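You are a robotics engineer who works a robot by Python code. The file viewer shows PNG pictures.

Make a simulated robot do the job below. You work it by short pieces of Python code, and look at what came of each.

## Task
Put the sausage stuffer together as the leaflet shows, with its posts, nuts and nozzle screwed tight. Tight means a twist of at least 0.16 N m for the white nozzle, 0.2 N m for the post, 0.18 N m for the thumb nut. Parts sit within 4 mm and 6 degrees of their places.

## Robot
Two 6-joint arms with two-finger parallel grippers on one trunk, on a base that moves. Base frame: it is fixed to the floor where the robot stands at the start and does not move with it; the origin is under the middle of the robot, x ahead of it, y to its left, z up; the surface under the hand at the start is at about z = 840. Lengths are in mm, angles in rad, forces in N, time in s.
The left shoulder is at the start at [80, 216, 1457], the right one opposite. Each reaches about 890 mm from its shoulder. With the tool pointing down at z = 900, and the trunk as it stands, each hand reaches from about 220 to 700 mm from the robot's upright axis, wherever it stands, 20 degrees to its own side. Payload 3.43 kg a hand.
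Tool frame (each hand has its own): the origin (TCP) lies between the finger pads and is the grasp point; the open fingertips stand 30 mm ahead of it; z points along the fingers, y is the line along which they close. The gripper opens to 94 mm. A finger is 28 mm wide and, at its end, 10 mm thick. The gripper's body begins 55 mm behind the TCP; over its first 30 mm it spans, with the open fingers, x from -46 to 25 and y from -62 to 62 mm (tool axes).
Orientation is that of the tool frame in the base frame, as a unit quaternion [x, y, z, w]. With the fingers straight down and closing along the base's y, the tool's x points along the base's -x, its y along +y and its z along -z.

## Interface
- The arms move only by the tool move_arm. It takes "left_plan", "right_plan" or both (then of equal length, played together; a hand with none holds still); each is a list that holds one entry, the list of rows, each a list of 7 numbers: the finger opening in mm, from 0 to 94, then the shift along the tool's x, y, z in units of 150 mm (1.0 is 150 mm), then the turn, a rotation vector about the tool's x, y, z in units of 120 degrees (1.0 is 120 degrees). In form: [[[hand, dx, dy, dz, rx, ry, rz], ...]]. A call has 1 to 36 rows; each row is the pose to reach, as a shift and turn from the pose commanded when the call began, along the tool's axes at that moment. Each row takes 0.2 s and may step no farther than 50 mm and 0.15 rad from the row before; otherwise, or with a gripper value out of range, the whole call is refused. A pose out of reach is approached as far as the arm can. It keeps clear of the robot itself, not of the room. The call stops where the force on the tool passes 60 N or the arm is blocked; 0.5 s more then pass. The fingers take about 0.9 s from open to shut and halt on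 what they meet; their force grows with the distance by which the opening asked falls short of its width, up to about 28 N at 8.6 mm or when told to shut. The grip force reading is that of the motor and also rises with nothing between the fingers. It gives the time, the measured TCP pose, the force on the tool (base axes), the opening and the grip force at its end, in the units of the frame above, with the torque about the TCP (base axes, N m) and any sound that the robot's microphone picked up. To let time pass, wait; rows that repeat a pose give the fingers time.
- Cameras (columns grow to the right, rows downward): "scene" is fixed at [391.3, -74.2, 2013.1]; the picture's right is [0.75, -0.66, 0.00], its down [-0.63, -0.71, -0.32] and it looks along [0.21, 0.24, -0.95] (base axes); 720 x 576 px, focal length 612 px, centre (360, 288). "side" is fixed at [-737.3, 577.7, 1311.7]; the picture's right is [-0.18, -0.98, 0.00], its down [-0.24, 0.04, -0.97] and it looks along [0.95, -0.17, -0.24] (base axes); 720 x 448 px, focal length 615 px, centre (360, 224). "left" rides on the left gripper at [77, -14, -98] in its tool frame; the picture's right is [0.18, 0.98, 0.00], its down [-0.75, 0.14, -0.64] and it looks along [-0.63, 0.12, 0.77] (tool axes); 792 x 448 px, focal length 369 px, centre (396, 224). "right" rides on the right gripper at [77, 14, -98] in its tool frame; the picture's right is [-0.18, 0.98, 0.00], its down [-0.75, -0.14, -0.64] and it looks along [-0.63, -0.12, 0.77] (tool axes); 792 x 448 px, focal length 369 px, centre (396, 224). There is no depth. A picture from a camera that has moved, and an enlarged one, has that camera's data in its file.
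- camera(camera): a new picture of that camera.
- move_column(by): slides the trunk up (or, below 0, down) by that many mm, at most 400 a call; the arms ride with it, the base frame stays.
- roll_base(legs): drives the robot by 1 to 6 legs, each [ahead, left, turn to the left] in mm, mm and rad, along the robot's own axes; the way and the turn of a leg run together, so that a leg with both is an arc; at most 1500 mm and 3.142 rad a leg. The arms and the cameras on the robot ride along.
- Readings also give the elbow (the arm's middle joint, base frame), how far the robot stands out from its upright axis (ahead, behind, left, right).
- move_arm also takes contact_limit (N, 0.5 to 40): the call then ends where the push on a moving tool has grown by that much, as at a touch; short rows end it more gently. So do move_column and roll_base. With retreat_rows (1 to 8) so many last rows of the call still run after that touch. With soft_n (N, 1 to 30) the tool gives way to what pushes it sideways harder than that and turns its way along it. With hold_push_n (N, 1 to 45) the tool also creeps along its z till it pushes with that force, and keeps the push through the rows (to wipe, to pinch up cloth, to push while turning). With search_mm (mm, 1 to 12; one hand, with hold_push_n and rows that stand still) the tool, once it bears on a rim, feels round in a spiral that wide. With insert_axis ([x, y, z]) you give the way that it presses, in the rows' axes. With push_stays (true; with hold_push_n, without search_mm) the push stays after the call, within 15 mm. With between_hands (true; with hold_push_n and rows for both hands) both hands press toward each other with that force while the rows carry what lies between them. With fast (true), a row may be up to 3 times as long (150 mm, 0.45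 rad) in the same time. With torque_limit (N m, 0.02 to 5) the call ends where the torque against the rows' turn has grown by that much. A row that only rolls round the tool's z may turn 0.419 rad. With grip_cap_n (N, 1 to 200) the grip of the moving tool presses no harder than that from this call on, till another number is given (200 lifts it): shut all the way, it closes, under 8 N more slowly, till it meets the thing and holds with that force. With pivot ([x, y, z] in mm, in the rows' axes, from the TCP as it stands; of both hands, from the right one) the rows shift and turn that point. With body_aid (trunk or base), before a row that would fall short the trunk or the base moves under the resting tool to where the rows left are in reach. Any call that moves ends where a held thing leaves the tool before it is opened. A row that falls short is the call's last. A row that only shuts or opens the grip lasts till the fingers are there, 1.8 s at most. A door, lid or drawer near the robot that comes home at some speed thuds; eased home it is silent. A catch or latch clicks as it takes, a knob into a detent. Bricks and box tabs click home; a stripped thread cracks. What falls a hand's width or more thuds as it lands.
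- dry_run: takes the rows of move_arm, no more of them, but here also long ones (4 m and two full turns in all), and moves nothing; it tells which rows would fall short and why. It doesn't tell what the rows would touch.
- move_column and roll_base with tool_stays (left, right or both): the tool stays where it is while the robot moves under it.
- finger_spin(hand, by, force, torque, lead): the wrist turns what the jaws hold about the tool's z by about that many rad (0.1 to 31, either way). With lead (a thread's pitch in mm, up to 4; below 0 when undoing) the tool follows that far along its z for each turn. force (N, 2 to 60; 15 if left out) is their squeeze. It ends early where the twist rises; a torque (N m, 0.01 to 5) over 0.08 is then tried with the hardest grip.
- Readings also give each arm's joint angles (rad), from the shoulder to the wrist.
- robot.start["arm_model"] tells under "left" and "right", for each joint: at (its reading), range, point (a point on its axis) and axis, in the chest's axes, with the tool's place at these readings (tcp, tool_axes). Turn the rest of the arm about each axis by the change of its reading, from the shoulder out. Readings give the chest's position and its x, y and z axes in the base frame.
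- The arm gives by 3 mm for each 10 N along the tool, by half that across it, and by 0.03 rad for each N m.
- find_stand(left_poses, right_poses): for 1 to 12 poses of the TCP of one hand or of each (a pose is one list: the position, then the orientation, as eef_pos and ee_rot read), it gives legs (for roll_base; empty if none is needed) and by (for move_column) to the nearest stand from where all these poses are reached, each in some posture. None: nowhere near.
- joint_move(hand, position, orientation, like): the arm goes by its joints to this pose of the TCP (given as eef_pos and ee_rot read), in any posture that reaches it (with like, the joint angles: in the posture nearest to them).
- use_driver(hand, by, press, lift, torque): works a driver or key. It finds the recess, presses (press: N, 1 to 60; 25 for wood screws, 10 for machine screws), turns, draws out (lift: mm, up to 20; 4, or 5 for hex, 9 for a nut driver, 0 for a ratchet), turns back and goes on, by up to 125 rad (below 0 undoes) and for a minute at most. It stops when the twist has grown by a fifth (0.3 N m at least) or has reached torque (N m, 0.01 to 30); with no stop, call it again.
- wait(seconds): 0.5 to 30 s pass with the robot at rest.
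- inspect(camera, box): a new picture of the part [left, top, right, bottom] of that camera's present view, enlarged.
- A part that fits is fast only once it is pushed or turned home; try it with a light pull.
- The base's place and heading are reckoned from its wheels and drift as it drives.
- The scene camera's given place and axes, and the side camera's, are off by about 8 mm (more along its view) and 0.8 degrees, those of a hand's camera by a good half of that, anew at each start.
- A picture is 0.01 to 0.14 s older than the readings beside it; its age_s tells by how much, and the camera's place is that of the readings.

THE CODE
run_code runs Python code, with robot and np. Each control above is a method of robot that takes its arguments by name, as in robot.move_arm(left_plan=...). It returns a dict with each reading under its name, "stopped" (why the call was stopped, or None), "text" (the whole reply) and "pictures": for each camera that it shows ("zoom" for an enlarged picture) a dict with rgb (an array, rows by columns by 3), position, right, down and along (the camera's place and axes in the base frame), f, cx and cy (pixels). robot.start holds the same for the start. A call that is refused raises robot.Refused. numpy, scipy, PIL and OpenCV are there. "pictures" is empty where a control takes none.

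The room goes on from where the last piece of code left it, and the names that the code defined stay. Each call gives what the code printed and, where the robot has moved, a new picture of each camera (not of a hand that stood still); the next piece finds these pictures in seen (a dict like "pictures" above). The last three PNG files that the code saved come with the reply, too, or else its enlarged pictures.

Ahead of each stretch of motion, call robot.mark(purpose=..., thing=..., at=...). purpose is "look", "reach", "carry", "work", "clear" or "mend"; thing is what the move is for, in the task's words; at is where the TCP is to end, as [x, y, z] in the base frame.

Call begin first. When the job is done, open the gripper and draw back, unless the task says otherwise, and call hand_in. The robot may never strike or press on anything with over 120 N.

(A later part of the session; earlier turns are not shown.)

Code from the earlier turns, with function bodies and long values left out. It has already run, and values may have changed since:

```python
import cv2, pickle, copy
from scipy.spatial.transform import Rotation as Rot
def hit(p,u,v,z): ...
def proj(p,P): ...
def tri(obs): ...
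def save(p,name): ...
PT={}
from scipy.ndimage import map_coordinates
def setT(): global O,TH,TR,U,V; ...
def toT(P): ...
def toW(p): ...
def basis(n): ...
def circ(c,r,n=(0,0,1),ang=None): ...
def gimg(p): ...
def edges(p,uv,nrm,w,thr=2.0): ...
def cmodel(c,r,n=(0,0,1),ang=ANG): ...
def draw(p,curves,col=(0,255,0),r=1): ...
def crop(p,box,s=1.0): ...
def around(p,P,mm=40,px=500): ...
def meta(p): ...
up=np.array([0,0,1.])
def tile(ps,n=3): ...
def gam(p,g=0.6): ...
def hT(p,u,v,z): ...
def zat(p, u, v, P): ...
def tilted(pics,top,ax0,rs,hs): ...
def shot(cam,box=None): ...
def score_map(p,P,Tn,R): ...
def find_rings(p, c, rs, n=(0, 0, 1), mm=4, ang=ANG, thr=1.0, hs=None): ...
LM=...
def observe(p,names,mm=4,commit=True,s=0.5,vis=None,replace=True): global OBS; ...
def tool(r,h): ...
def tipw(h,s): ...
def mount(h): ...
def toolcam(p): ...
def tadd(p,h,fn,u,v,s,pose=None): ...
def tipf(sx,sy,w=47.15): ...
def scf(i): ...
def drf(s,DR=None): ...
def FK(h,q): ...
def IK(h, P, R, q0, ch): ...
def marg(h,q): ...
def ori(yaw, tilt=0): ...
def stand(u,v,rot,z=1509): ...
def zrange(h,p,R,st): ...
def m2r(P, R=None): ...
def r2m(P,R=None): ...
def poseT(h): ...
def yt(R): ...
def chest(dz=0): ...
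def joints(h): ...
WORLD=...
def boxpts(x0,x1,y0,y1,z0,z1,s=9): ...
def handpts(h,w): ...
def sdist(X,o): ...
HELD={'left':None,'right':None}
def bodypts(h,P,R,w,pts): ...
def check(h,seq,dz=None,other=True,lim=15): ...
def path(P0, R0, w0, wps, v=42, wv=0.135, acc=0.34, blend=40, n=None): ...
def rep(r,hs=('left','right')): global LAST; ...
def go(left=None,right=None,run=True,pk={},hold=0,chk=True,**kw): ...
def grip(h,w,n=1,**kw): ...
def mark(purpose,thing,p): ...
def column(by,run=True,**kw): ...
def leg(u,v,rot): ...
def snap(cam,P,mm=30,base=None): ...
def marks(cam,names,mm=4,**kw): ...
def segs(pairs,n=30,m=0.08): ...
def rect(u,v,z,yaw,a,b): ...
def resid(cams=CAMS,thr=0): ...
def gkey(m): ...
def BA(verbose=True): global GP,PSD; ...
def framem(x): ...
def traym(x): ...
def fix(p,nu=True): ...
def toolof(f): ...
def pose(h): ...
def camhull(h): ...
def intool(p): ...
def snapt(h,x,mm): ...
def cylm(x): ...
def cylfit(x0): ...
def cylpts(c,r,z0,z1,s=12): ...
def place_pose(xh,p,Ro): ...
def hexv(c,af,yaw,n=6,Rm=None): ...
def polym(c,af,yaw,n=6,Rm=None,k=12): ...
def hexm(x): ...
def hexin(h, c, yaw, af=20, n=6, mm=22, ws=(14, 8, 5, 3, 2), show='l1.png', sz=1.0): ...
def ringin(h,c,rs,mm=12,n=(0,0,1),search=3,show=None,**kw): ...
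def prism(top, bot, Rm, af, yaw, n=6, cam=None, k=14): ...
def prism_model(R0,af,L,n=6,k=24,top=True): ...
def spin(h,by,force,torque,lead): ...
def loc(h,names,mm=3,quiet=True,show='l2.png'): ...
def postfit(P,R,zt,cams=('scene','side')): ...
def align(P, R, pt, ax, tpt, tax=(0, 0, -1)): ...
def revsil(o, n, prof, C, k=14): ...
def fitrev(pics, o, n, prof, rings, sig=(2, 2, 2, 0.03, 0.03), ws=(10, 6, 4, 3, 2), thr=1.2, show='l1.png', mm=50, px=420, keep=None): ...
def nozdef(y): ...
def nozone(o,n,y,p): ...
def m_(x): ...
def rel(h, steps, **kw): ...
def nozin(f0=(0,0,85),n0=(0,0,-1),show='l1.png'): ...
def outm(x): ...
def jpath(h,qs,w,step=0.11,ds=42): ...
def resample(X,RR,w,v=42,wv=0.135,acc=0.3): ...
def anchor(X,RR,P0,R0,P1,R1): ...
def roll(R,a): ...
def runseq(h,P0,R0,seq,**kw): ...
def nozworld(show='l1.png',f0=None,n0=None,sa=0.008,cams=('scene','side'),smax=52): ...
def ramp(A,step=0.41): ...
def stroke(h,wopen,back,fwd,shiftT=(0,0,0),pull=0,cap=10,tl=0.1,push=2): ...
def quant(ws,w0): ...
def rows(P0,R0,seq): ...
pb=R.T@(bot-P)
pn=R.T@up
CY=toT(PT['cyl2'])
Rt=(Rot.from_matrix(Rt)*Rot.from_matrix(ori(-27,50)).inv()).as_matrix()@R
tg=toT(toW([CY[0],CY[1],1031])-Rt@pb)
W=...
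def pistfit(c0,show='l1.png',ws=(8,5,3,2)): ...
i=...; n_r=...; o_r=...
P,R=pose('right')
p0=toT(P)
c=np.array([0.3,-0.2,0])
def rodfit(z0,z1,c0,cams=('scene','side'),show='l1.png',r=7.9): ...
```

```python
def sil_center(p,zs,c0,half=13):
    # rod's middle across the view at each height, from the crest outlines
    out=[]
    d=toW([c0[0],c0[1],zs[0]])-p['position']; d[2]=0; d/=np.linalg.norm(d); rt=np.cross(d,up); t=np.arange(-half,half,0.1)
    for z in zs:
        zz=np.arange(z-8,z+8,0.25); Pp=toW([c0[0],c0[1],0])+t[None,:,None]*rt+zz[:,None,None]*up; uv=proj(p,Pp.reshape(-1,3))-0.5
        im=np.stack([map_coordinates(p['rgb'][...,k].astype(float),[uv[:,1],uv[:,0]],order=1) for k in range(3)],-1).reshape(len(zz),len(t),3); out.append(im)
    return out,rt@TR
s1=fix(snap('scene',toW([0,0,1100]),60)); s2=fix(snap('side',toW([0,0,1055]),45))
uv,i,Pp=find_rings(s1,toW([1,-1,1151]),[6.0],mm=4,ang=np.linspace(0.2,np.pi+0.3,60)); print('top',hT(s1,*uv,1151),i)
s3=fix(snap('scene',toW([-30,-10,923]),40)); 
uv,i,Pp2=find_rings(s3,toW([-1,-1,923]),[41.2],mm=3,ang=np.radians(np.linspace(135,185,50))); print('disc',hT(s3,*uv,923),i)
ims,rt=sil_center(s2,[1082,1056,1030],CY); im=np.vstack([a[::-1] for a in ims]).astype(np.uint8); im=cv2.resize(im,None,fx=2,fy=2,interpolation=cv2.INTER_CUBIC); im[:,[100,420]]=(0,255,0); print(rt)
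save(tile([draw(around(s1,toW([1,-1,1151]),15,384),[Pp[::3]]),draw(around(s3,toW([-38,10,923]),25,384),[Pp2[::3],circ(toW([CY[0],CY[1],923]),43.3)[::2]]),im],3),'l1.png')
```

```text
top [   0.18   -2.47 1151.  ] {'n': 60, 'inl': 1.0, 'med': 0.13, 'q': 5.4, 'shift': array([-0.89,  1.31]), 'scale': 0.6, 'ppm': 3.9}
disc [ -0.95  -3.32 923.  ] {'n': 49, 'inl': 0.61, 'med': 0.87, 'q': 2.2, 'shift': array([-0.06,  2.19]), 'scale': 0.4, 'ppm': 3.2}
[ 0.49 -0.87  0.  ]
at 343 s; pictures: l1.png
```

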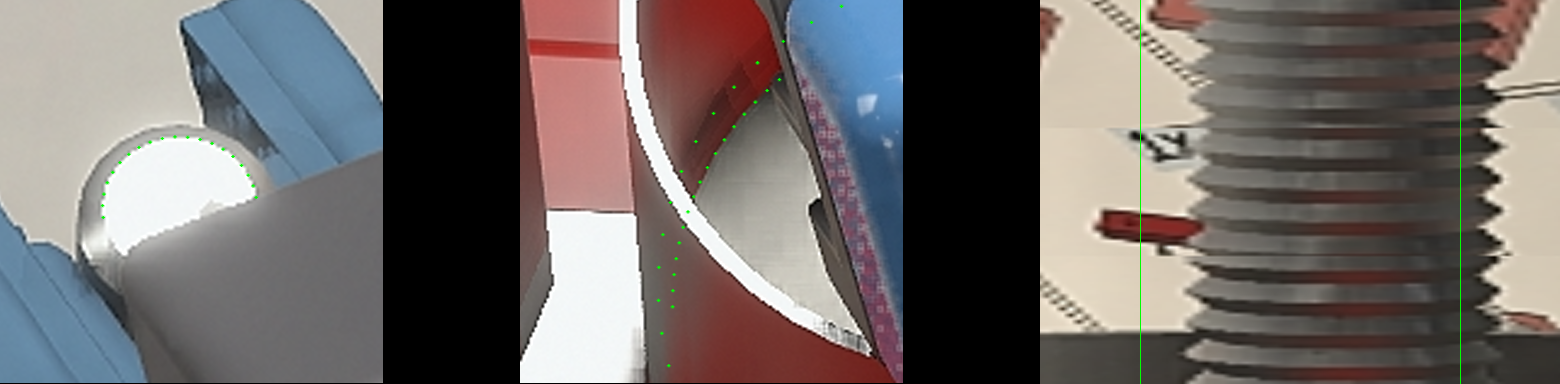

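```python
P,R=pose('right'); p0=toT(P); c=np.array([-1.0,1.5,0])
r=go(right=[(p0+c+[0,0,-2],None,None,2.5),(p0+c+[0,0,-14],None,None,3)],pk=dict(blend=0.8),chk=False,contact_limit=4)
def rodcheck(zt):
    s1=fix(snap('scene',toW([0,0,1100]),60)); s2=fix(snap('side',toW([0,0,1055]),45))
    uv,i,Pp=find_rings(s1,toW([CY[0],CY[1],zt]),[6.0],mm=4,ang=np.linspace(0.2,np.pi+0.3,60)); print('top',hT(s1,*uv,zt),i)
    ims,rt=sil_center(s2,[1082,1056,1030],CY); im=np.vstack([a[::-1] for a in ims]).astype(np.uint8); im=cv2.resize(im,None,fx=2,fy=2,interpolation=cv2.INTER_CUBIC); im[:,[100,420]]=(0,255,0)
    save(tile([draw(around(s1,toW([0,0,zt]),15,384),[Pp[::3]]),im],3),'l1.png')
P,R=pose('right'); zt=1151+P[2]-p0[2]; print(zt); rodcheck(zt)
```

```text
t 344.4 stopped stopped in row 6 (right hand): the force on the tool changed by as much as was asked; the commanded pose now lies on the row's line, as far along as the tool got chest z 1506.4 ["right joints allow a turn about the tool's z of: [3.665, -2.269]", "stopped in row 6 (right hand): the force on the tool changed by as much as was asked; the commanded pose now lies on the row's line, as far along as the tool got"]
  right [   0.49   -7.88 1127.1 ] ytr [25.02 50.17 -0.1 ] F [-0.34  1.63 -1.9 ] M [-0.01 -0.01 -0.01] w 19.7 gf 27.8 q [-0.35  0.32  1.64  0.53 -1.25 -0.66]
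1142.2898093374702
top [  -0.22   -0.63 1142.29] {'n': 60, 'inl': 1.0, 'med': 0.09, 'q': 5.6, 'shift': array([ 0.8 , -0.19]), 'scale': 0.2, 'ppm': 3.9}
at 344 s; pictures: scene, right, side, l1.png
```

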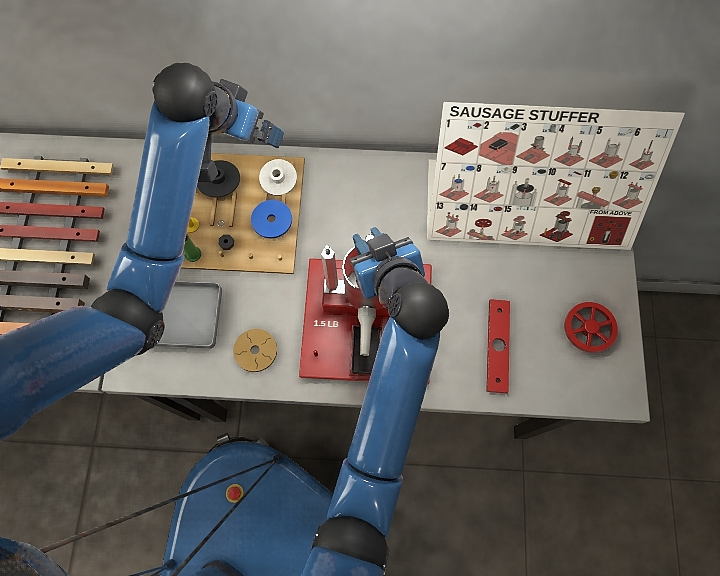

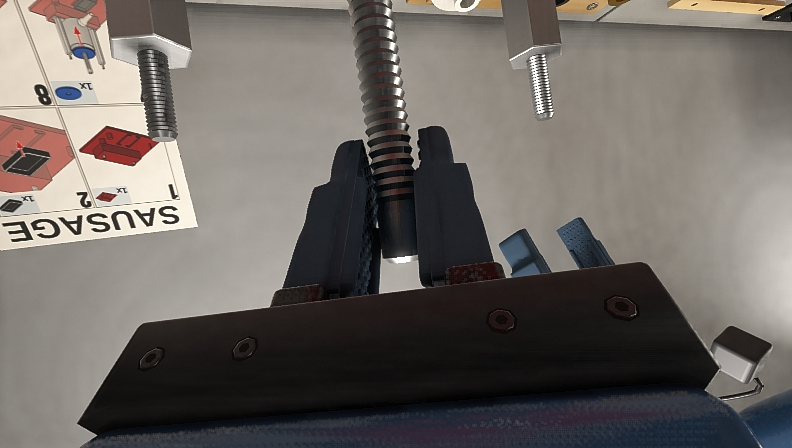

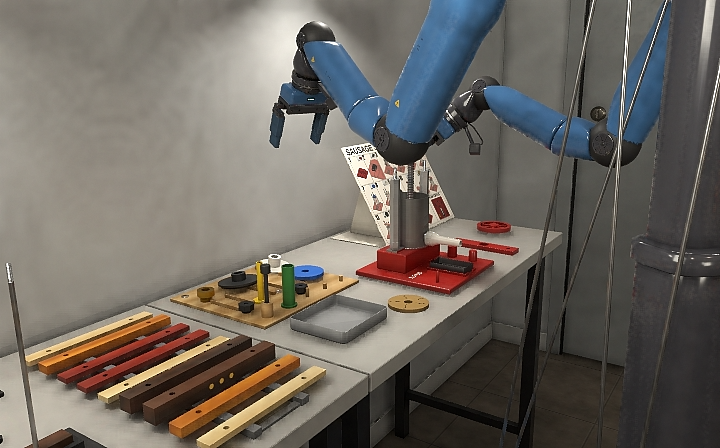

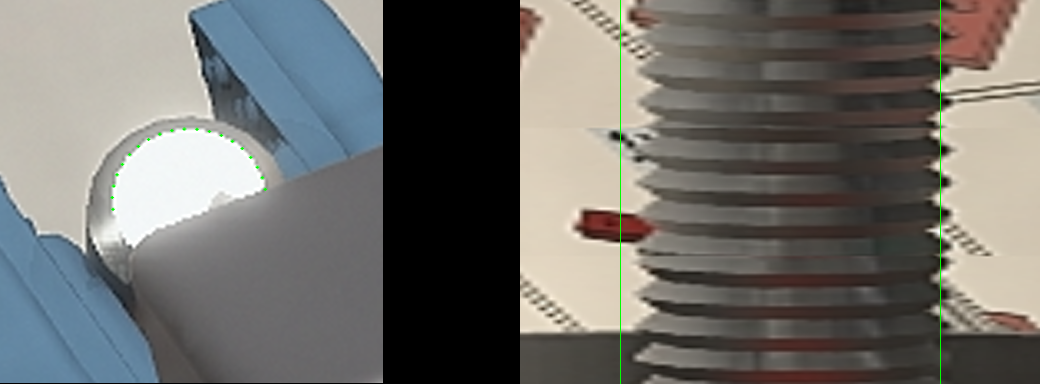

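```python
mark('clear','piston',(40,-80,1170))
r=grip('right',42,1)
WORLD['rod']=('c',-0.3,-1.2,8,904,1143)
for k,(u,v0,v1) in enumerate([(-228,125,290),(-190,125,295),(-335,140,215),(-297,140,218),(-433,135,215),(-395,135,215)]): WORLD['rail%d'%k]=('b',u-4.5,u+4.5,v0,v1,845,853.5)
P,R=pose('right'); p0=toT(P); d=-R[:,2]@TR
BARc=toT(PT['barc']); byaw=np.degrees(np.arctan2(*(toT(PT['bar1'])-toT(PT['bar2']))[1::-1]))-90; print(BARc,byaw)
WR=[(p0+55*d,None,42,22),((170,-110,1120),ori(-20,25),60),((BARc[0],BARc[1],1010),ori(byaw),60)]
B=toT(PT['blue']); print(B); Rb=ori(-20,20); gb=toT(toW([B[0],B[1],B[2]-4])-Rb@[0,0,24.5]); print(gb)
WL=[(gb+[0,0,42],Rb,94)]
s=go(left=WL,right=WR,run=False,pk=dict(blend=30))
check('left',[(toW(gb),Rb,94)])
```

```text
t 345.8 stopped None chest z 1506.5 ["right joints allow a turn about the tool's z of: [3.665, -2.269]"]
  right [   2.49   -6.21 1127.4 ] ytr [25.02 50.17 -0.1 ] F [0.78 0.35 0.5 ] M [-0.01 -0.02  0.01] w 41.7 gf 0.0 q [-0.35  0.32  1.63  0.53 -1.25 -0.66]
[258.66 -84.97 850.11] -2.359650452324928
[-209.58  155.66  861.72]
[-212.45  147.78  880.75]
left 16 rows; ikerr 0.0 margins [1.62 1.46 0.78 2.86 0.2  2.99] qend [ 0.24  0.32  1.18 -0.   -1.15  0.01] near {}
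right 16 rows; ikerr 0.0 margins [1.52 1.41 0.51 2.31 0.33 2.34] qend [-0.06  0.76  0.76 -0.   -1.52 -0.49] near {'rod': (12.8, 0)}
every row is in reach
left 1 rows; ikerr 0.0 margins [1.63 1.51 0.74 2.86 1.01 2.99] qend [ 0.24  0.36  0.99 -0.   -1.    0.01] near {'table': (9.5, 0), 'board': (2.8, 0), 'blue': (4.5, 0)}
at 346 s; pictures: scene, right, side
```

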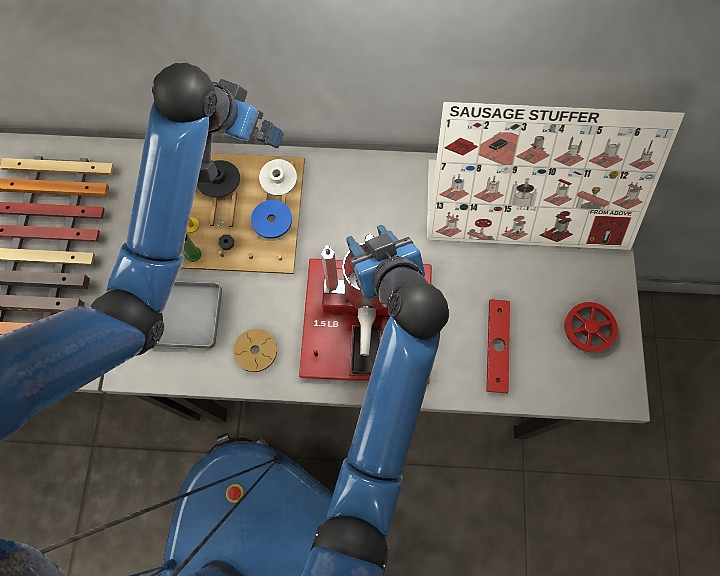

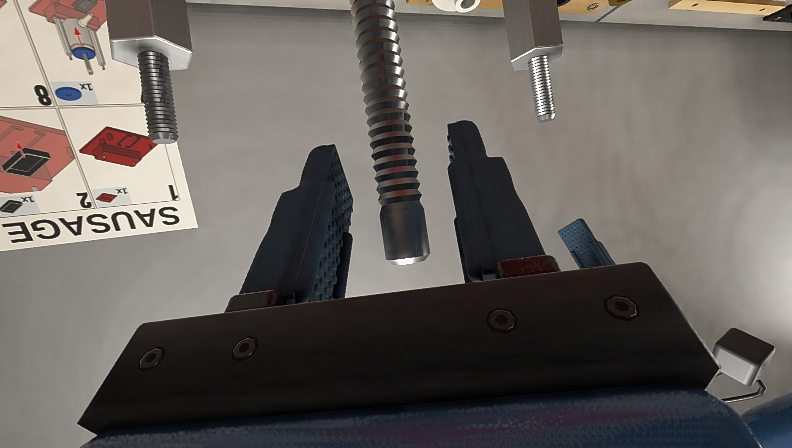

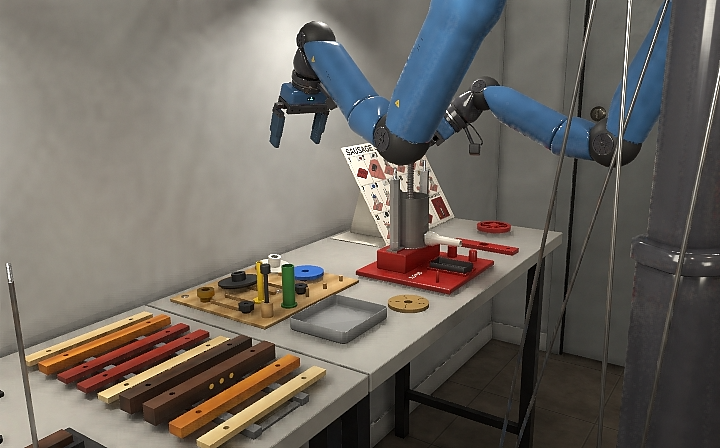

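```python
mark('reach','blue disc',gb)
r=go(left=WL,right=WR,pk=dict(blend=30),chk=False)
LM['rod']=[6.0]; PT['rod']=toW([-0.3,-1.2,1142.5])
P,R=loc('left',['blue','white','lid'])
s1=fix(snap('scene',PT['rod'],30)); uv,i,Pp=find_rings(s1,PT['rod'],[6.0],mm=4); print(i)
s2=fix(snap('side',PT['rod'],30))
X=hit(s1,*uv,1142.5); print(toT(X))
o_,n_,i=fitrev([s1,s2],X,-up,[((3,8),(19,8))],[(0,6,0)],sig=(1,1,2,.002,.002),ws=(6,4,3,2),mm=20,keep=lambda j,P,uv:np.ones(len(P),bool) if j else P[:,2]>P[:,2].max()-0.5); print(toT(o_),i); PT['rod']=o_
```

```text
t 349.5 stopped None chest z 1506.5 ["left joints allow a turn about the tool's z of: [2.967, -2.967]", "right joints allow a turn about the tool's z of: [3.491, -2.443]"]
  left [-212.33  149.77  924.9 ] ytr [-20.02  20.38   0.19] F [ 0.14 -0.57 -0.5 ] M [ 0.    0.01 -0.02] w 92.8 gf 0.1 q [ 0.23  0.32  1.19 -0.01 -1.15  0.01]
  right [ 256.87  -83.1  1011.9 ] ytr [-2.35  0.11 -0.04] F [ 0.57 -0.01  0.3 ] M [-0.   -0.04 -0.01] w 60.1 gf 0.1 q [-0.07  0.76  0.77  0.   -1.53 -0.49]
loc ['blue', 'white', 'lid'] err mm [ 0.  -0.1 -0.  -0.   0.   0. ] -> [-211.06  147.73  923.75] [-19.92  20.26   0.16]
{'n': 115, 'inl': 0.97, 'med': 0.1, 'q': 5.1, 'shift': array([-0.69, -0.57]), 'scale': 1.1, 'ppm': 3.9}
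[  -1.02   -0.62 1142.5 ]
[  -1.01    0.14 1140.76] {'n': 97, 'inl': 0.71, 'med': 0.42}
at 349 s; pictures: scene, right, left, side, l2.png, l1.png
```

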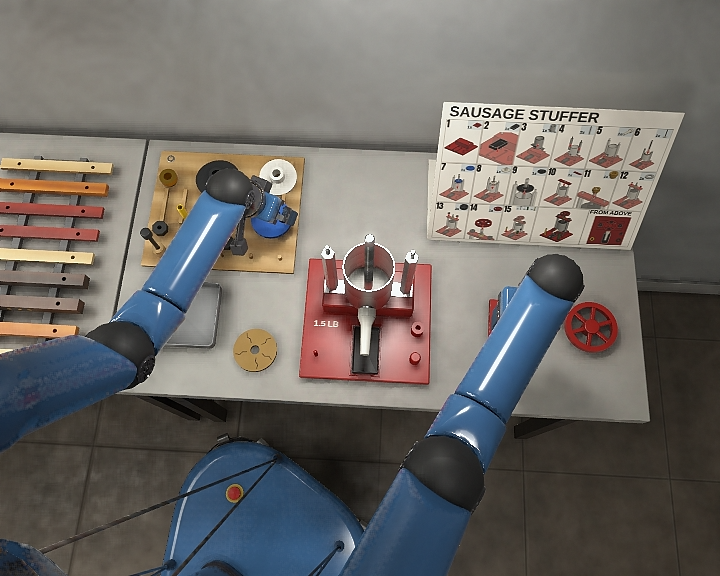

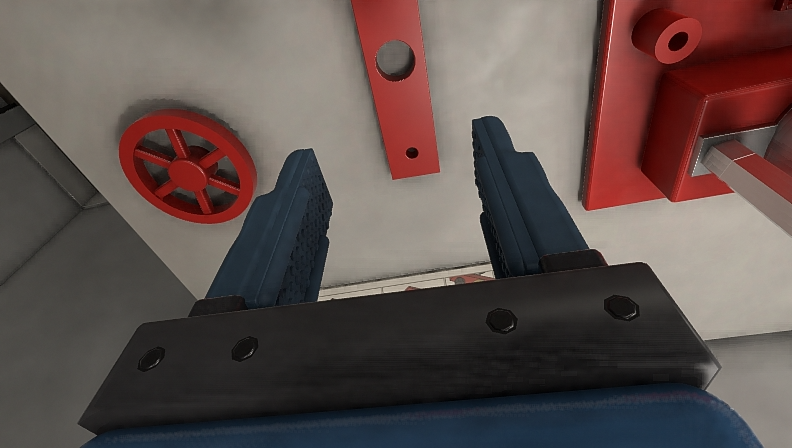

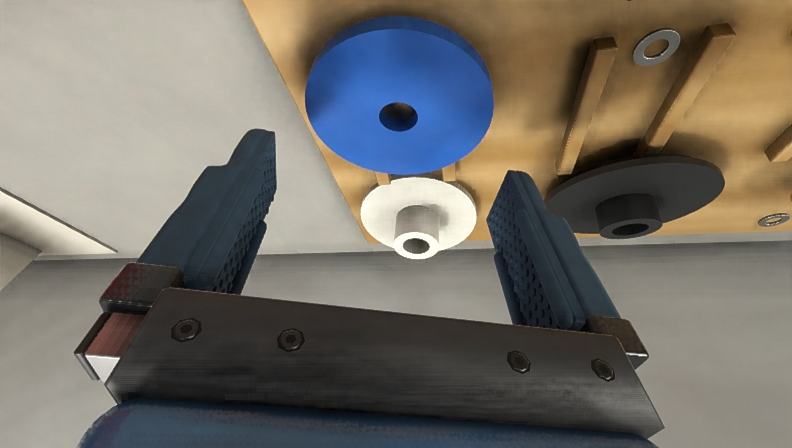

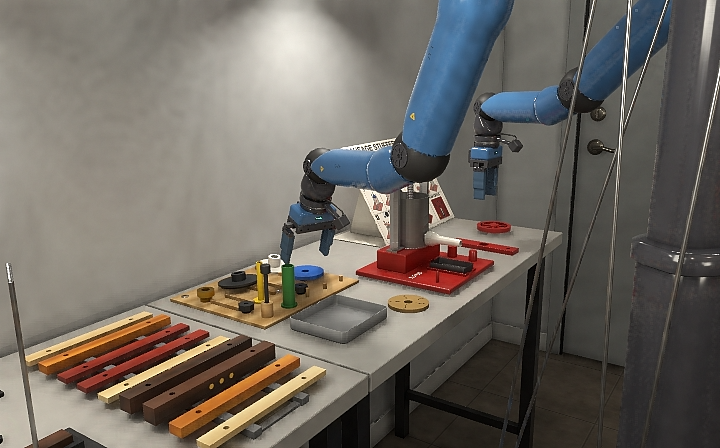

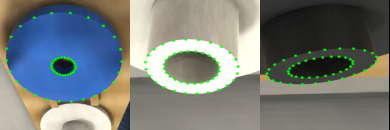

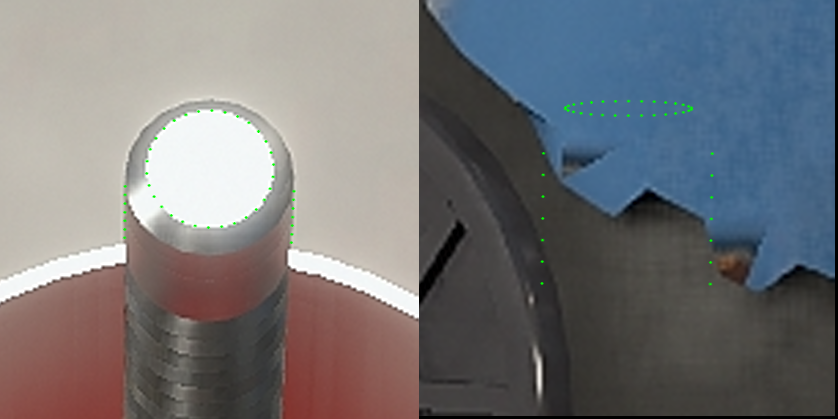

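```python
RODS=(s1,uv); PT['rod']=X
r=go(left=[(gb+[0,0,0.5],Rb,94,16)],chk=False)
P,R=pose('left')
def discin(c,n,rings,prof=(),mm=48,sig=(2,2,2,.02,.02),ws=(10,6,4,3,2),show='l1.png',h='left',keep=None):
    ps=[snapt(h,np.array(c)-np.array(n)*np.mean([r[0] for r in rings])*-1,mm)]
    o_,n_,i=fitrev(ps,c,n,list(prof),rings,sig=sig,ws=ws,show=show,mm=mm+4,px=560,keep=keep,thr=1.0); print('in tool',o_,'axis',n_.round(3).tolist(),i); return o_,n_
BLUE=[(0,42.4,0),(0,8.85,0),(8,42.4,1)]
cb,nb=discin(R.T@(PT['blue']-P),R.T@-up,BLUE)
```

```text
t 350.8 stopped None chest z 1507.8 ["left joints allow a turn about the tool's z of: [2.967, -2.967]"]
  left [-216.22  150.04  881.6 ] ytr [-19.98  19.73  -0.03] F [ 0.07  0.07 -0.5 ] M [-0.03  0.05  0.04] w 92.8 gf 0.0 q [ 0.24  0.36  0.98 -0.   -1.    0.01]
in tool [-2.37 -1.58 20.45] axis [0.339, 0.0, 0.941] {'n': 150, 'inl': 0.99, 'med': 0.17}
at 351 s; pictures: scene, left, side, l1.png
```

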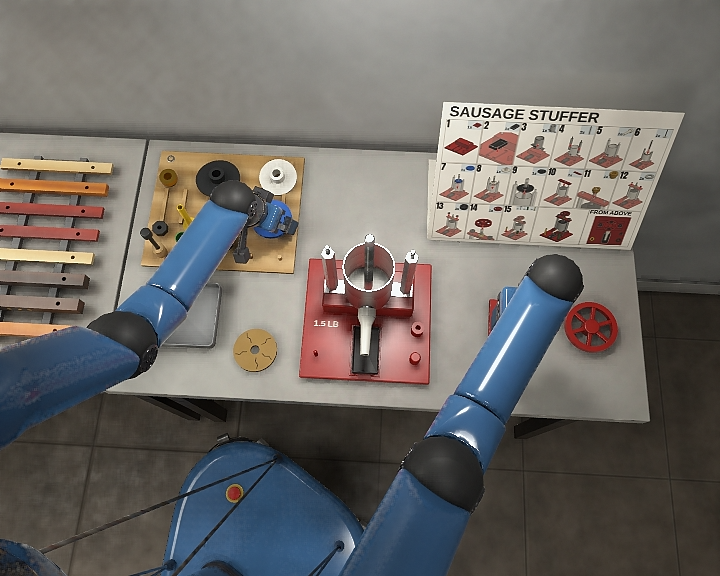

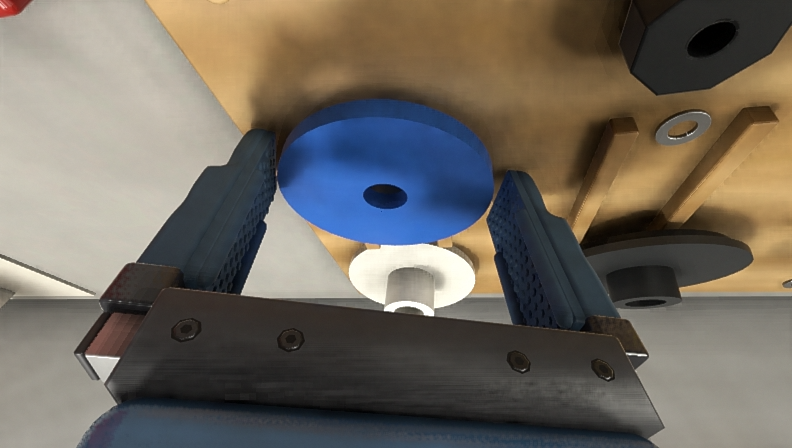

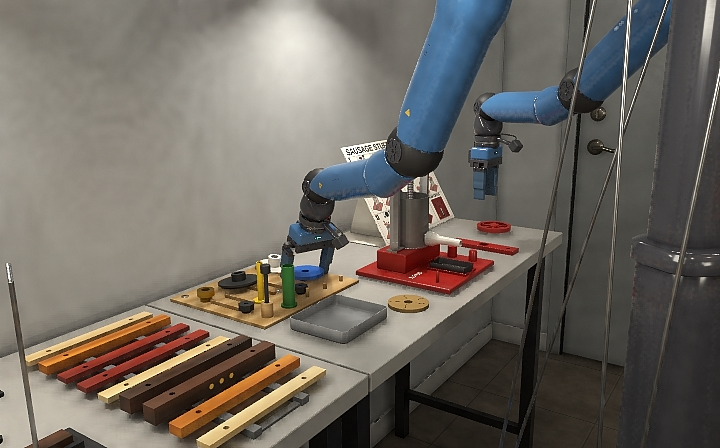

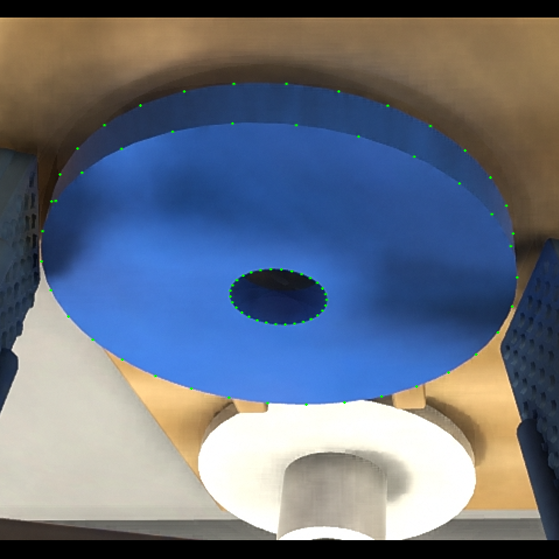

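```python
r=grip('left',70,1,grip_cap_n=7); r=grip('left',70,1,grip_cap_n=15)
cb,nb=discin(cb*[1,0,1],nb,BLUE)
def heldpts(c,n,parts):
    a,b=basis(n); M=np.array([a,b,n]).T; return np.vstack([cylpts((0,0),r,s0,s1) for r,s0,s1 in parts])@M.T+c
def aim(c,n,yaw,tilt,tpt):
    # tool pose near ori(yaw,tilt) that puts the held point c at tpt with its axis n straight down
    R=ori(yaw,tilt); return align(np.zeros(3),R,R@c,R@n,tpt)
if r['left_grip_width']>82:
    WORLD.pop('blue'); HELD['left']=heldpts(cb,nb,[(42.4,0,8)]); P,R=poseT('left')
    tg,Rt=aim(cb,nb,-48,20,(-1,-0.7,1142.5+8+9))
    W=[(P+[0,0,60],None,None,22),((-130,90,1130),ori(-35,20),None),(tg+[-25,15,14],Rt,None),(tg,None,None,14)]
    s=go(left=W,run=False,pk=dict(blend=40,v=38))
```

```text
t 351.9 stopped None chest z 1507.8 ["left joints allow a turn about the tool's z of: [2.967, -2.967]"]
  left [-216.07  150.32  881.5 ] ytr [-19.97  19.62  -0.  ] F [-1.06 -0.06  1.  ] M [-0.01  0.01 -0.06] w 83.7 gf 5.8 q [ 0.24  0.37  0.98 -0.   -1.    0.01]
t 352.2 stopped None chest z 1507.8 ["left joints allow a turn about the tool's z of: [2.967, -2.967]"]
  left [-216.    150.39  881.5 ] ytr [-19.97  19.62  -0.  ] F [-0.14 -0.28  0.6 ] M [-0.01 -0.01  0.  ] w 83.7 gf 13.1 q [ 0.24  0.37  0.98 -0.   -1.    0.01]
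in tool [-2.35  0.1  20.07] axis [0.338, -0.001, 0.941] {'n': 150, 'inl': 0.95, 'med': 0.19}
left 17 rows; ikerr 0.0 margins [1.61 1.44 0.69 2.84 0.04 2.94] qend [-0.25  0.43  1.83 -0.   -1.92  0.01] near {'board': (8.7, 0), 'white': (12.7, 0), 'rail0': (6.9, 0), 'rail1': (2.7, 0), 'rod': (10.2, 12)}
every row is in reach
at 352 s; pictures: scene, left, side, l1.png
```

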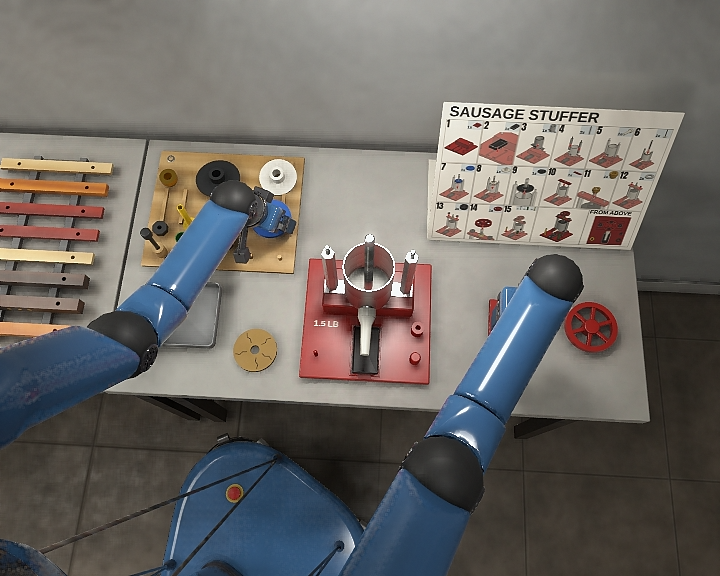

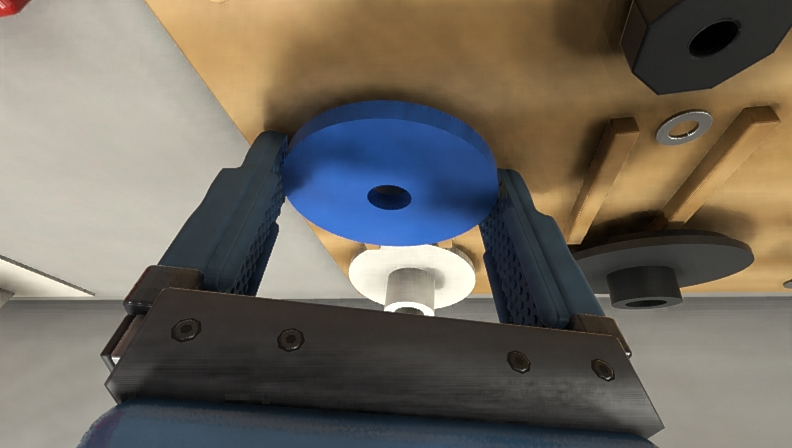

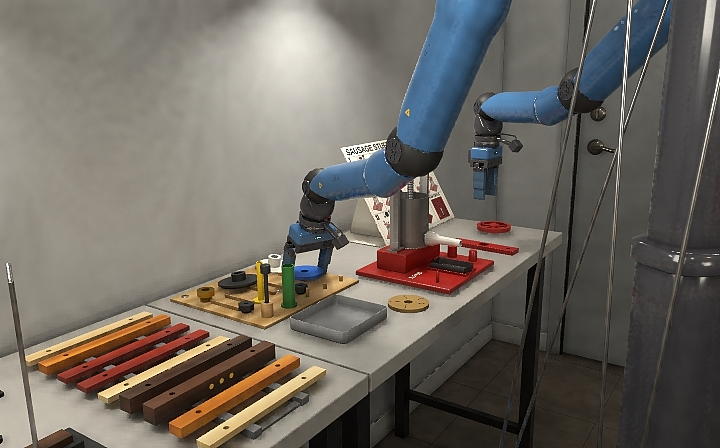

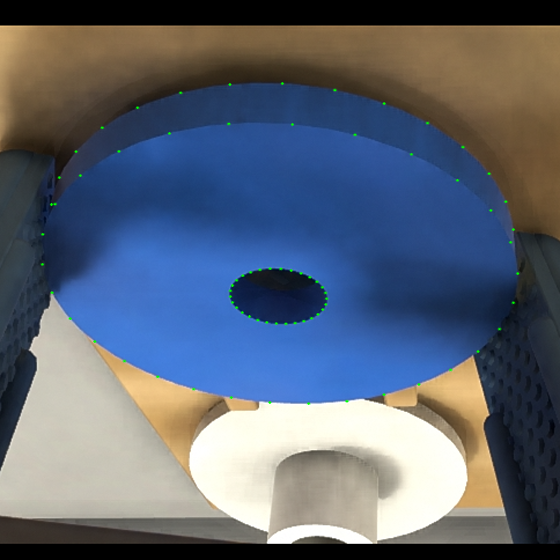

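```python
import inspect as _i
print(poseT('left')); print(poseT('right')); print(chest())
print(W); print(tg, yt(Rt)); print(cb, nb)
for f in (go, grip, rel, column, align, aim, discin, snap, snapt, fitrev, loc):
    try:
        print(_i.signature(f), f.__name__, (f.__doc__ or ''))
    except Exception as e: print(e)
print(WORLD.keys(), {k:(None if v is None else np.shape(v)) for k,v in HELD.items()})
```

```text
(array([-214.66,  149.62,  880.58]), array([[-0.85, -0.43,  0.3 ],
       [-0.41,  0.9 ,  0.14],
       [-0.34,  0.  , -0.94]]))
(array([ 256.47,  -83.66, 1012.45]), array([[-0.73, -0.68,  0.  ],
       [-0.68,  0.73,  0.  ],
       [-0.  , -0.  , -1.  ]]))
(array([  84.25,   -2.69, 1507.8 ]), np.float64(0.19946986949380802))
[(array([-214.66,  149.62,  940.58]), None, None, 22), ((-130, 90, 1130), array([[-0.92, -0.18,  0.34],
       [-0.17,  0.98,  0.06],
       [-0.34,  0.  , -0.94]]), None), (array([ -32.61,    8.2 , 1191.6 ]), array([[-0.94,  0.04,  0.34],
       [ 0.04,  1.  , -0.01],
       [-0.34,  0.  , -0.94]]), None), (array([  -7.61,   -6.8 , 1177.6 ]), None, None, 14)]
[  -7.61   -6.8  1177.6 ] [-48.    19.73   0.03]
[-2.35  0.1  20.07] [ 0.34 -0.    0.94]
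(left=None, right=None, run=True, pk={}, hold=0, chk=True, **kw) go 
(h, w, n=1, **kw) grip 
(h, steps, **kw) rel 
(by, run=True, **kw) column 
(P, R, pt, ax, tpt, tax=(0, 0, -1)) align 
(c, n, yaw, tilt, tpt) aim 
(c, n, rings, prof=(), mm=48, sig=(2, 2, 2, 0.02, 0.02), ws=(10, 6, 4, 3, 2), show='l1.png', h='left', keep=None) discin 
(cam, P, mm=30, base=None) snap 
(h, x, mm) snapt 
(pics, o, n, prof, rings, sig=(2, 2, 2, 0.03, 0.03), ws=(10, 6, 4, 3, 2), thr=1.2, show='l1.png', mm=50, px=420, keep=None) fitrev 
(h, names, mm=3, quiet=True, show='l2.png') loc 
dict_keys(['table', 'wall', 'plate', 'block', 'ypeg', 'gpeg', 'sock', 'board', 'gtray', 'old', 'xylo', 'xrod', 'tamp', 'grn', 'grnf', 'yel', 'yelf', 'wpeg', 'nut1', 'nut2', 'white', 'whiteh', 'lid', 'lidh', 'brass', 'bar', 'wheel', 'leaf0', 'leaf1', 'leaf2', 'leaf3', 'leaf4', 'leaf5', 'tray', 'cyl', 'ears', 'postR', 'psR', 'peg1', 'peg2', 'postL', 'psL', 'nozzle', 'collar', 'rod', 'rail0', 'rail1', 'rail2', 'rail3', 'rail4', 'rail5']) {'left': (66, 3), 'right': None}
at 352 s; pictures: none, as the robot has not moved
```

```python
mark('carry','blue disc',tg)
r=go(left=W,pk=dict(blend=40,v=38),chk=False)
print(poseT('left'))
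```

```text
t 356.3 stopped None chest z 1507.8 ["left joints allow a turn about the tool's z of: [2.967, -2.967]"]
  left [  -8.     -7.62 1179.6 ] ytr [-47.99  20.04   0.04] F [ 0.01  0.85 -0.6 ] M [ 0.01  0.01 -0.02] w 83.5 gf 12.7 q [-0.26  0.43  1.85 -0.01 -1.93  0.01]
(array([  -8.55,   -9.15, 1179.55]), array([[-0.94,  0.04,  0.34],
       [ 0.04,  1.  , -0.01],
       [-0.34,  0.  , -0.94]]))
at 356 s; pictures: scene, left, side
```

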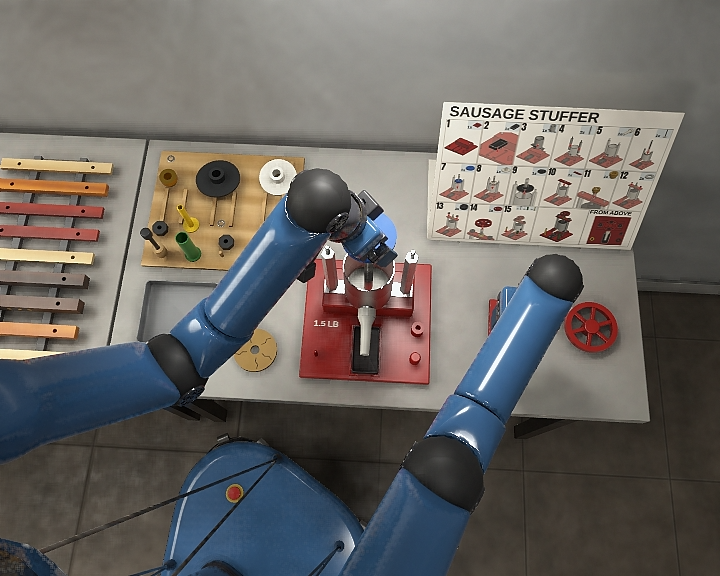

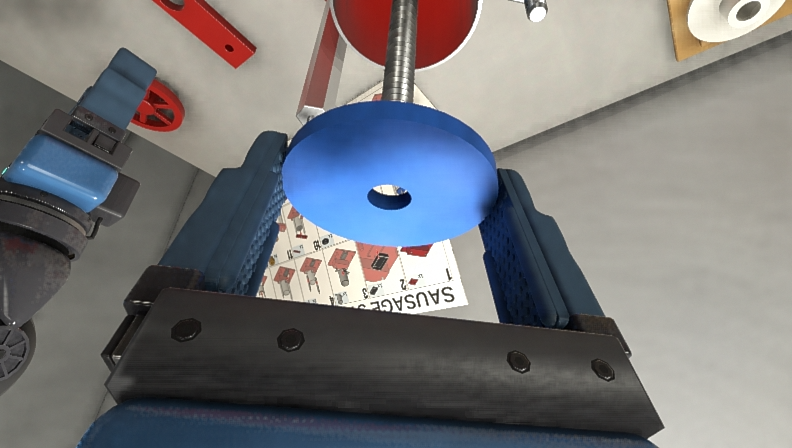

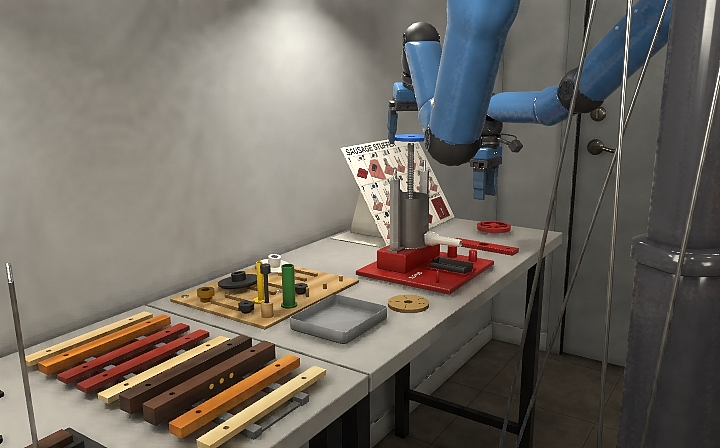

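```python
cb2,nb2=discin(cb,nb,[(0,42.4,0),(0,8.85,0),(8,42.4,1)],show='l1.png')
P,R=pose('left'); cw=P+R@cb2; nw=R@nb2; print('by readings',toT(cw),nw)
ps=[snap('side',cw,60),snap('scene',cw,60)]
save(tile([around(ps[0],cw+[0,0,-15],60,640),around(ps[1],cw,60,640)],2),'l2.png')
print(RODS, toT(PT['rod']))
pl=fix(shot('left'))
p2=snap('left',toW((-1,-.6,1100)),45)
save(tile([draw(around(p2,toW((-1,-.6,1110)),50,640),[revsil(toW((-1,-.6,1142.5)),np.array([0,0,-1.]),[[(2,8),(150,8)]],p2['position'])[0]],r=.8)],1),'l3.png')
```

```text
in tool [-2.49  0.11 20.19] axis [0.336, -0.0, 0.942] {'n': 150, 'inl': 0.95, 'med': 0.21}
by readings [  -1.77   -2.84 1161.44] [ 0.01  0.   -1.  ]
({'position': array([ 390.09,  -80.7 , 2015.34]), 'right': array([ 0.75, -0.66, -0.  ]), 'down': array([-0.63, -0.71, -0.32]), 'along': array([ 0.21,  0.24, -0.95]), 'f': 3675.0, 'cx': 298.8, 'cy': 584.4, 'age_s': 0.075, 'rgb': array([[[180, 177, 168],
        [180, 178, 169],
        [178, 175, 166],
        ...,
        [225, 220, 202],
        [224, 219, 202],
        [226, 219, 202]],

       [[184, 181, 172],
        [180, 178, 168],
        [180, 177, 167],
        ...,
        [224, 218, 201],
        [225, 220, 202],
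        [225, 219, 202]],

       [[183, 180, 170],
        [181, 179, 169],
        [179, 176, 166],
        ...,
        [225, 219, 202],
        [224, 219, 202],
        [225, 219, 202]],

       ...,

       [[197, 103,  97],
        [193, 100,  94],
        [193, 101,  96],
        ...,
        [192, 104, 100],
        [205, 112, 108],
        [161,  59,  55]],

       [[195, 100,  94],
        [192,  98,  93],
        [192, 100,  95],
        ...,
        [194, 105, 101],
        [208, 114, 110],
        [162,  60,  55]],

       [[198, 101,  96],
        [196, 100,  95],
        [194, 100,  95],
        ...,
        [193, 104, 100],
        [205, 111, 107],
        [163,  60,  55]]], shape=(576, 720, 3), dtype=uint8), 'cam': 'scene', 'stand': 1, 'fixed': True, '_g': array([[[180.86, 178.35, 168.94],
        [180.26, 177.74, 168.26],
        [179.14, 176.52, 166.96],
        ...,
        [224.89, 219.11, 202.04],
        [224.78, 219.2 , 201.93],
        [224.87, 219.23, 201.96]],

       [[181.18, 178.69, 169.1 ],
        [180.56, 178.06, 168.41],
        [179.5 , 176.85, 167.18],
        ...,
        [224.86, 219.04, 202.1 ],
        [224.75, 219.17, 201.97],
        [224.81, 219.22, 201.99]],

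       [[181.71, 179.36, 169.39],
        [181.1 , 178.72, 168.79],
        [180.15, 177.59, 167.76],
        ...,
        [224.8 , 218.99, 202.3 ],
        [224.73, 219.1 , 202.17],
        [224.76, 219.18, 202.14]],

       ...,

       [[193.66, 100.18,  94.73],
        [193.11, 100.04,  94.71],
        [192.  ,  99.88,  94.8 ],
        ...,
        [193.84, 104.14, 100.05],
        [191.01,  97.43,  93.34],
        [186.6 ,  90.7 ,  86.57]],

       [[194.29,  99.95,  94.55],
        [193.63,  99.82,  94.56],
        [192.32,  99.7 ,  94.7 ],
        ...,
        [194.3 , 104.15, 100.08],
        [191.52,  97.42,  93.24],
        [187.1 ,  90.65,  86.38]],

       [[194.66,  99.82,  94.53],
        [193.97,  99.71,  94.54],
        [192.54,  99.58,  94.67],
        ...,
        [194.48, 104.12, 100.05],
        [191.69,  97.37,  93.15],
        [187.29,  90.62,  86.26]]], shape=(576, 720, 3), dtype=float32)}, array([357.53, 285.64])) [  -1.02   -0.62 1142.5 ]
at 356 s; pictures: l1.png, l2.png, l3.png
```

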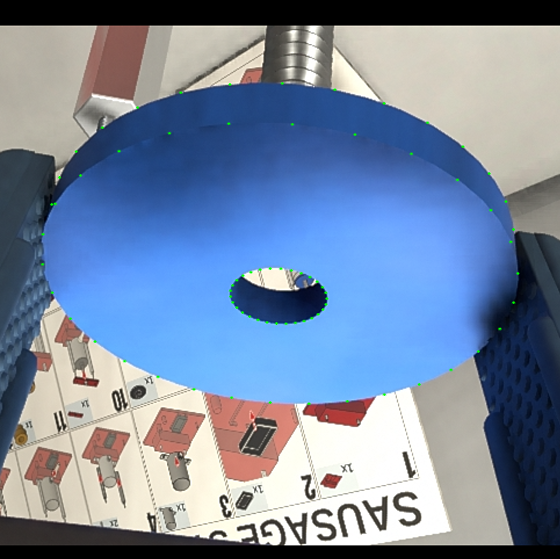

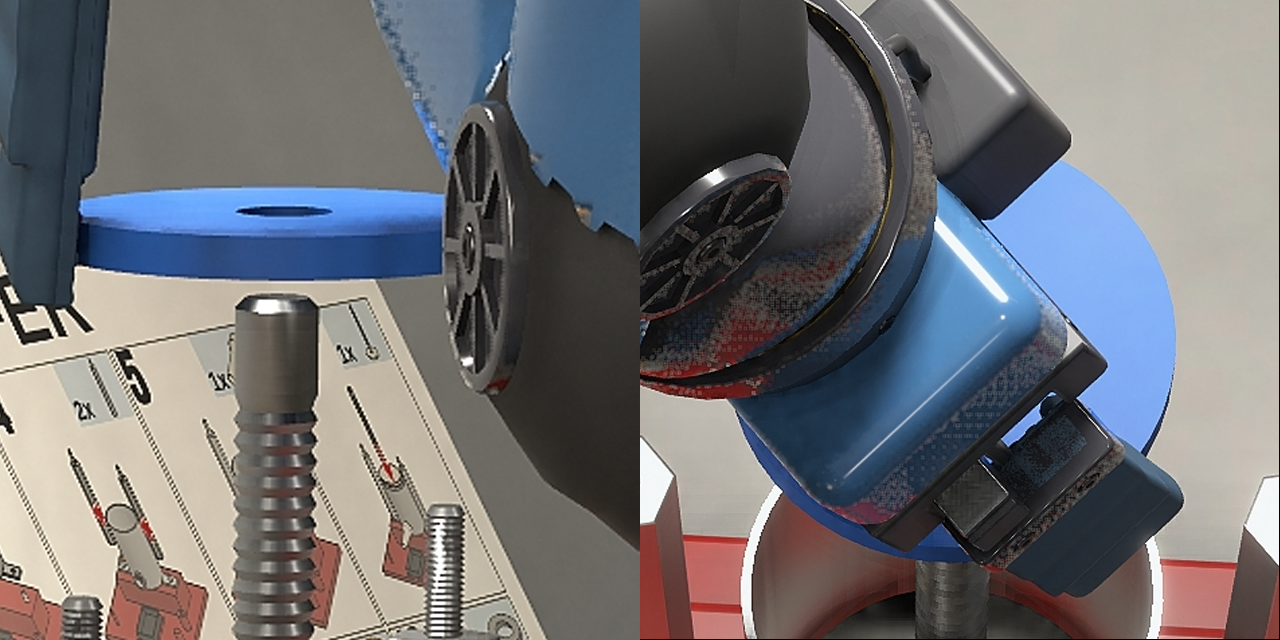

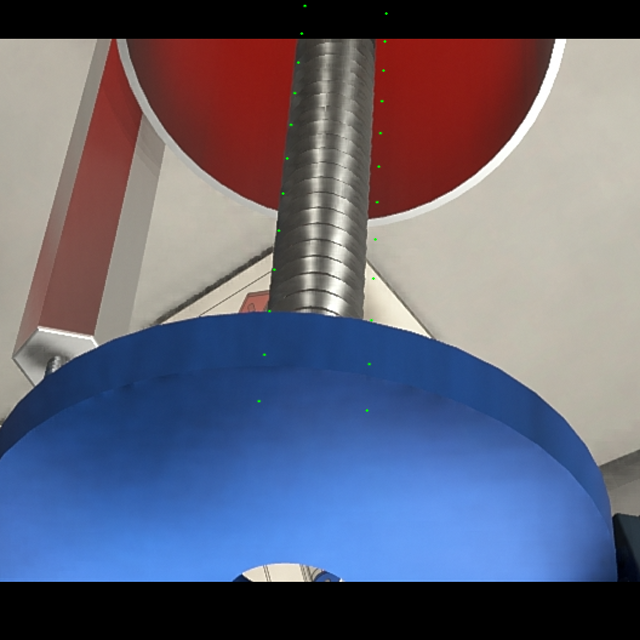

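```python
def keepd(j,Pp,uv):
    im=ps[j]['rgb']; H_,W_=im.shape[:2]; ok=np.zeros(len(uv),bool)
    for k,(a,b) in enumerate(uv):
        a=int(a);b=int(b)
        if 8<a<W_-8 and 8<b<H_-8:
            pt=im[b-5:b+6,a-5:a+6].reshape(-1,3).astype(float)
            ok[k]=((pt[:,2]>200)&(pt[:,2]-pt[:,0]>50)&(pt[:,0]>60)).mean()>0.2 if j==1 else ((pt[:,2]-pt[:,0]>50)).mean()>0.2
    return ok
o_,n_,i=fitrev(ps,cw,nw,[],[(0,42.4,0),(0,8.85,0),(8,42.4,1)],sig=(2,2,2,.01,.01),ws=(12,8,5,3,2),show='l1.png',mm=55,px=600,keep=keepd); print('disc',toT(o_),n_,i)
pr=snap('side',toW((-1,-.6,1135)),25)
o2,n2,i=fitrev([pr],toW((-1,-.6,1142.5)),[0,0,-1],[[(3,8),(20,8)]],[(0,6,0)],sig=(2,2,2,.003,.003),ws=(10,6,4,3),show='l2.png',mm=22,px=500); print('rod side',toT(o2),i)
uvs=proj(pr,o2); print(toT(tri([(pr,uvs),RODS]) [0]) if False else '')
print('side ray dir T',TR.T@(o2-pr['position'])/np.linalg.norm(o2-pr['position']) )
```

```text
disc [  -3.04   -2.47 1163.06] [ 0.1  -0.03 -0.99] {'n': 123, 'inl': 0.39, 'med': 1.6}
rod side [   0.14   -1.86 1149.44] {'n': 87, 'inl': 0.48, 'med': 1.02}

side ray dir T [ 0.87  0.48 -0.11]
at 356 s; pictures: l1.png, l2.png
```

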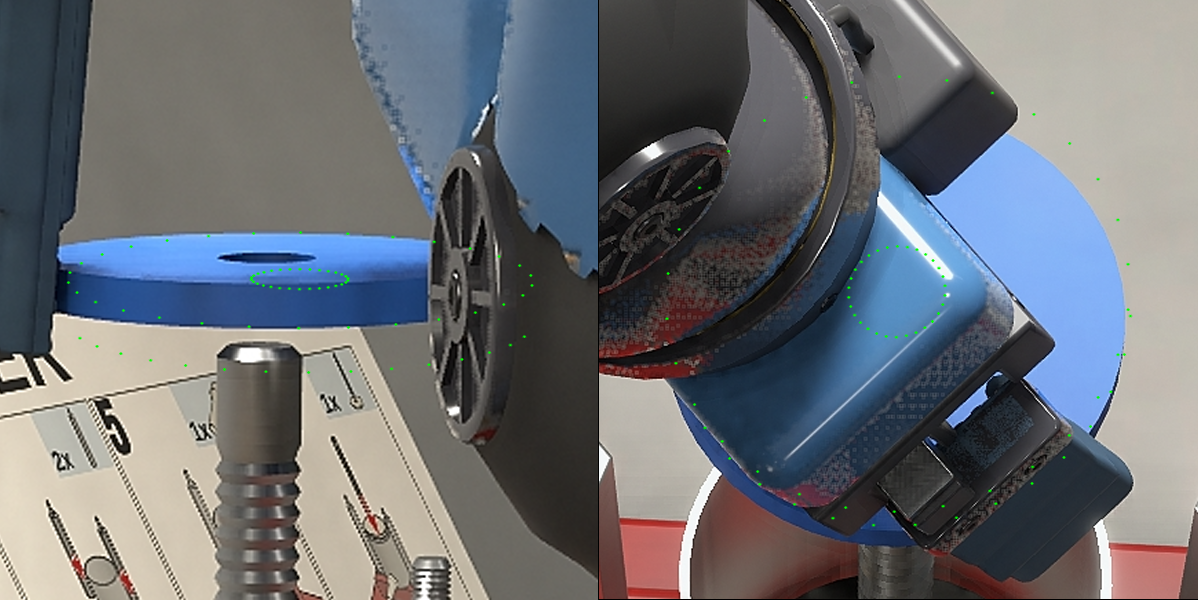

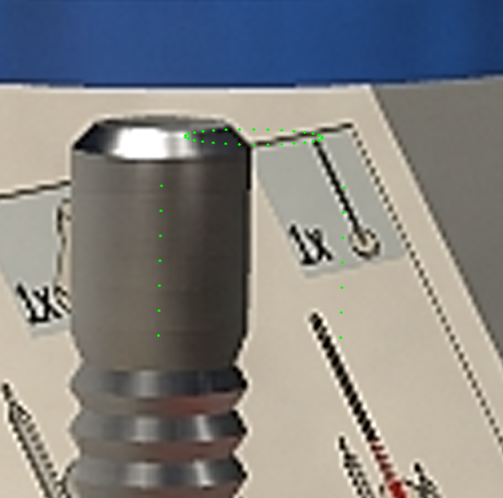

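```python
p=snap('side',toW((0,0,1085)),80)
pts=[toW((70,0,1096)),toW((-70,0,1096)),toW((-1,-.6,1142.5)),cw]
print(toT(PT['pL']),toT(PT['pR']))
rim=cmodel(toW((-1.06,-.85,1019.8)),45.4,up,np.linspace(0,6.28,60))[0]
save(draw(around(p,toW((0,0,1085)),85,900),[np.array(pts),rim],r=1.5),'l1.png')
```

```text
[ -70.   -0. 1096.] [  70.    0. 1096.]
at 356 s; pictures: l1.png
```

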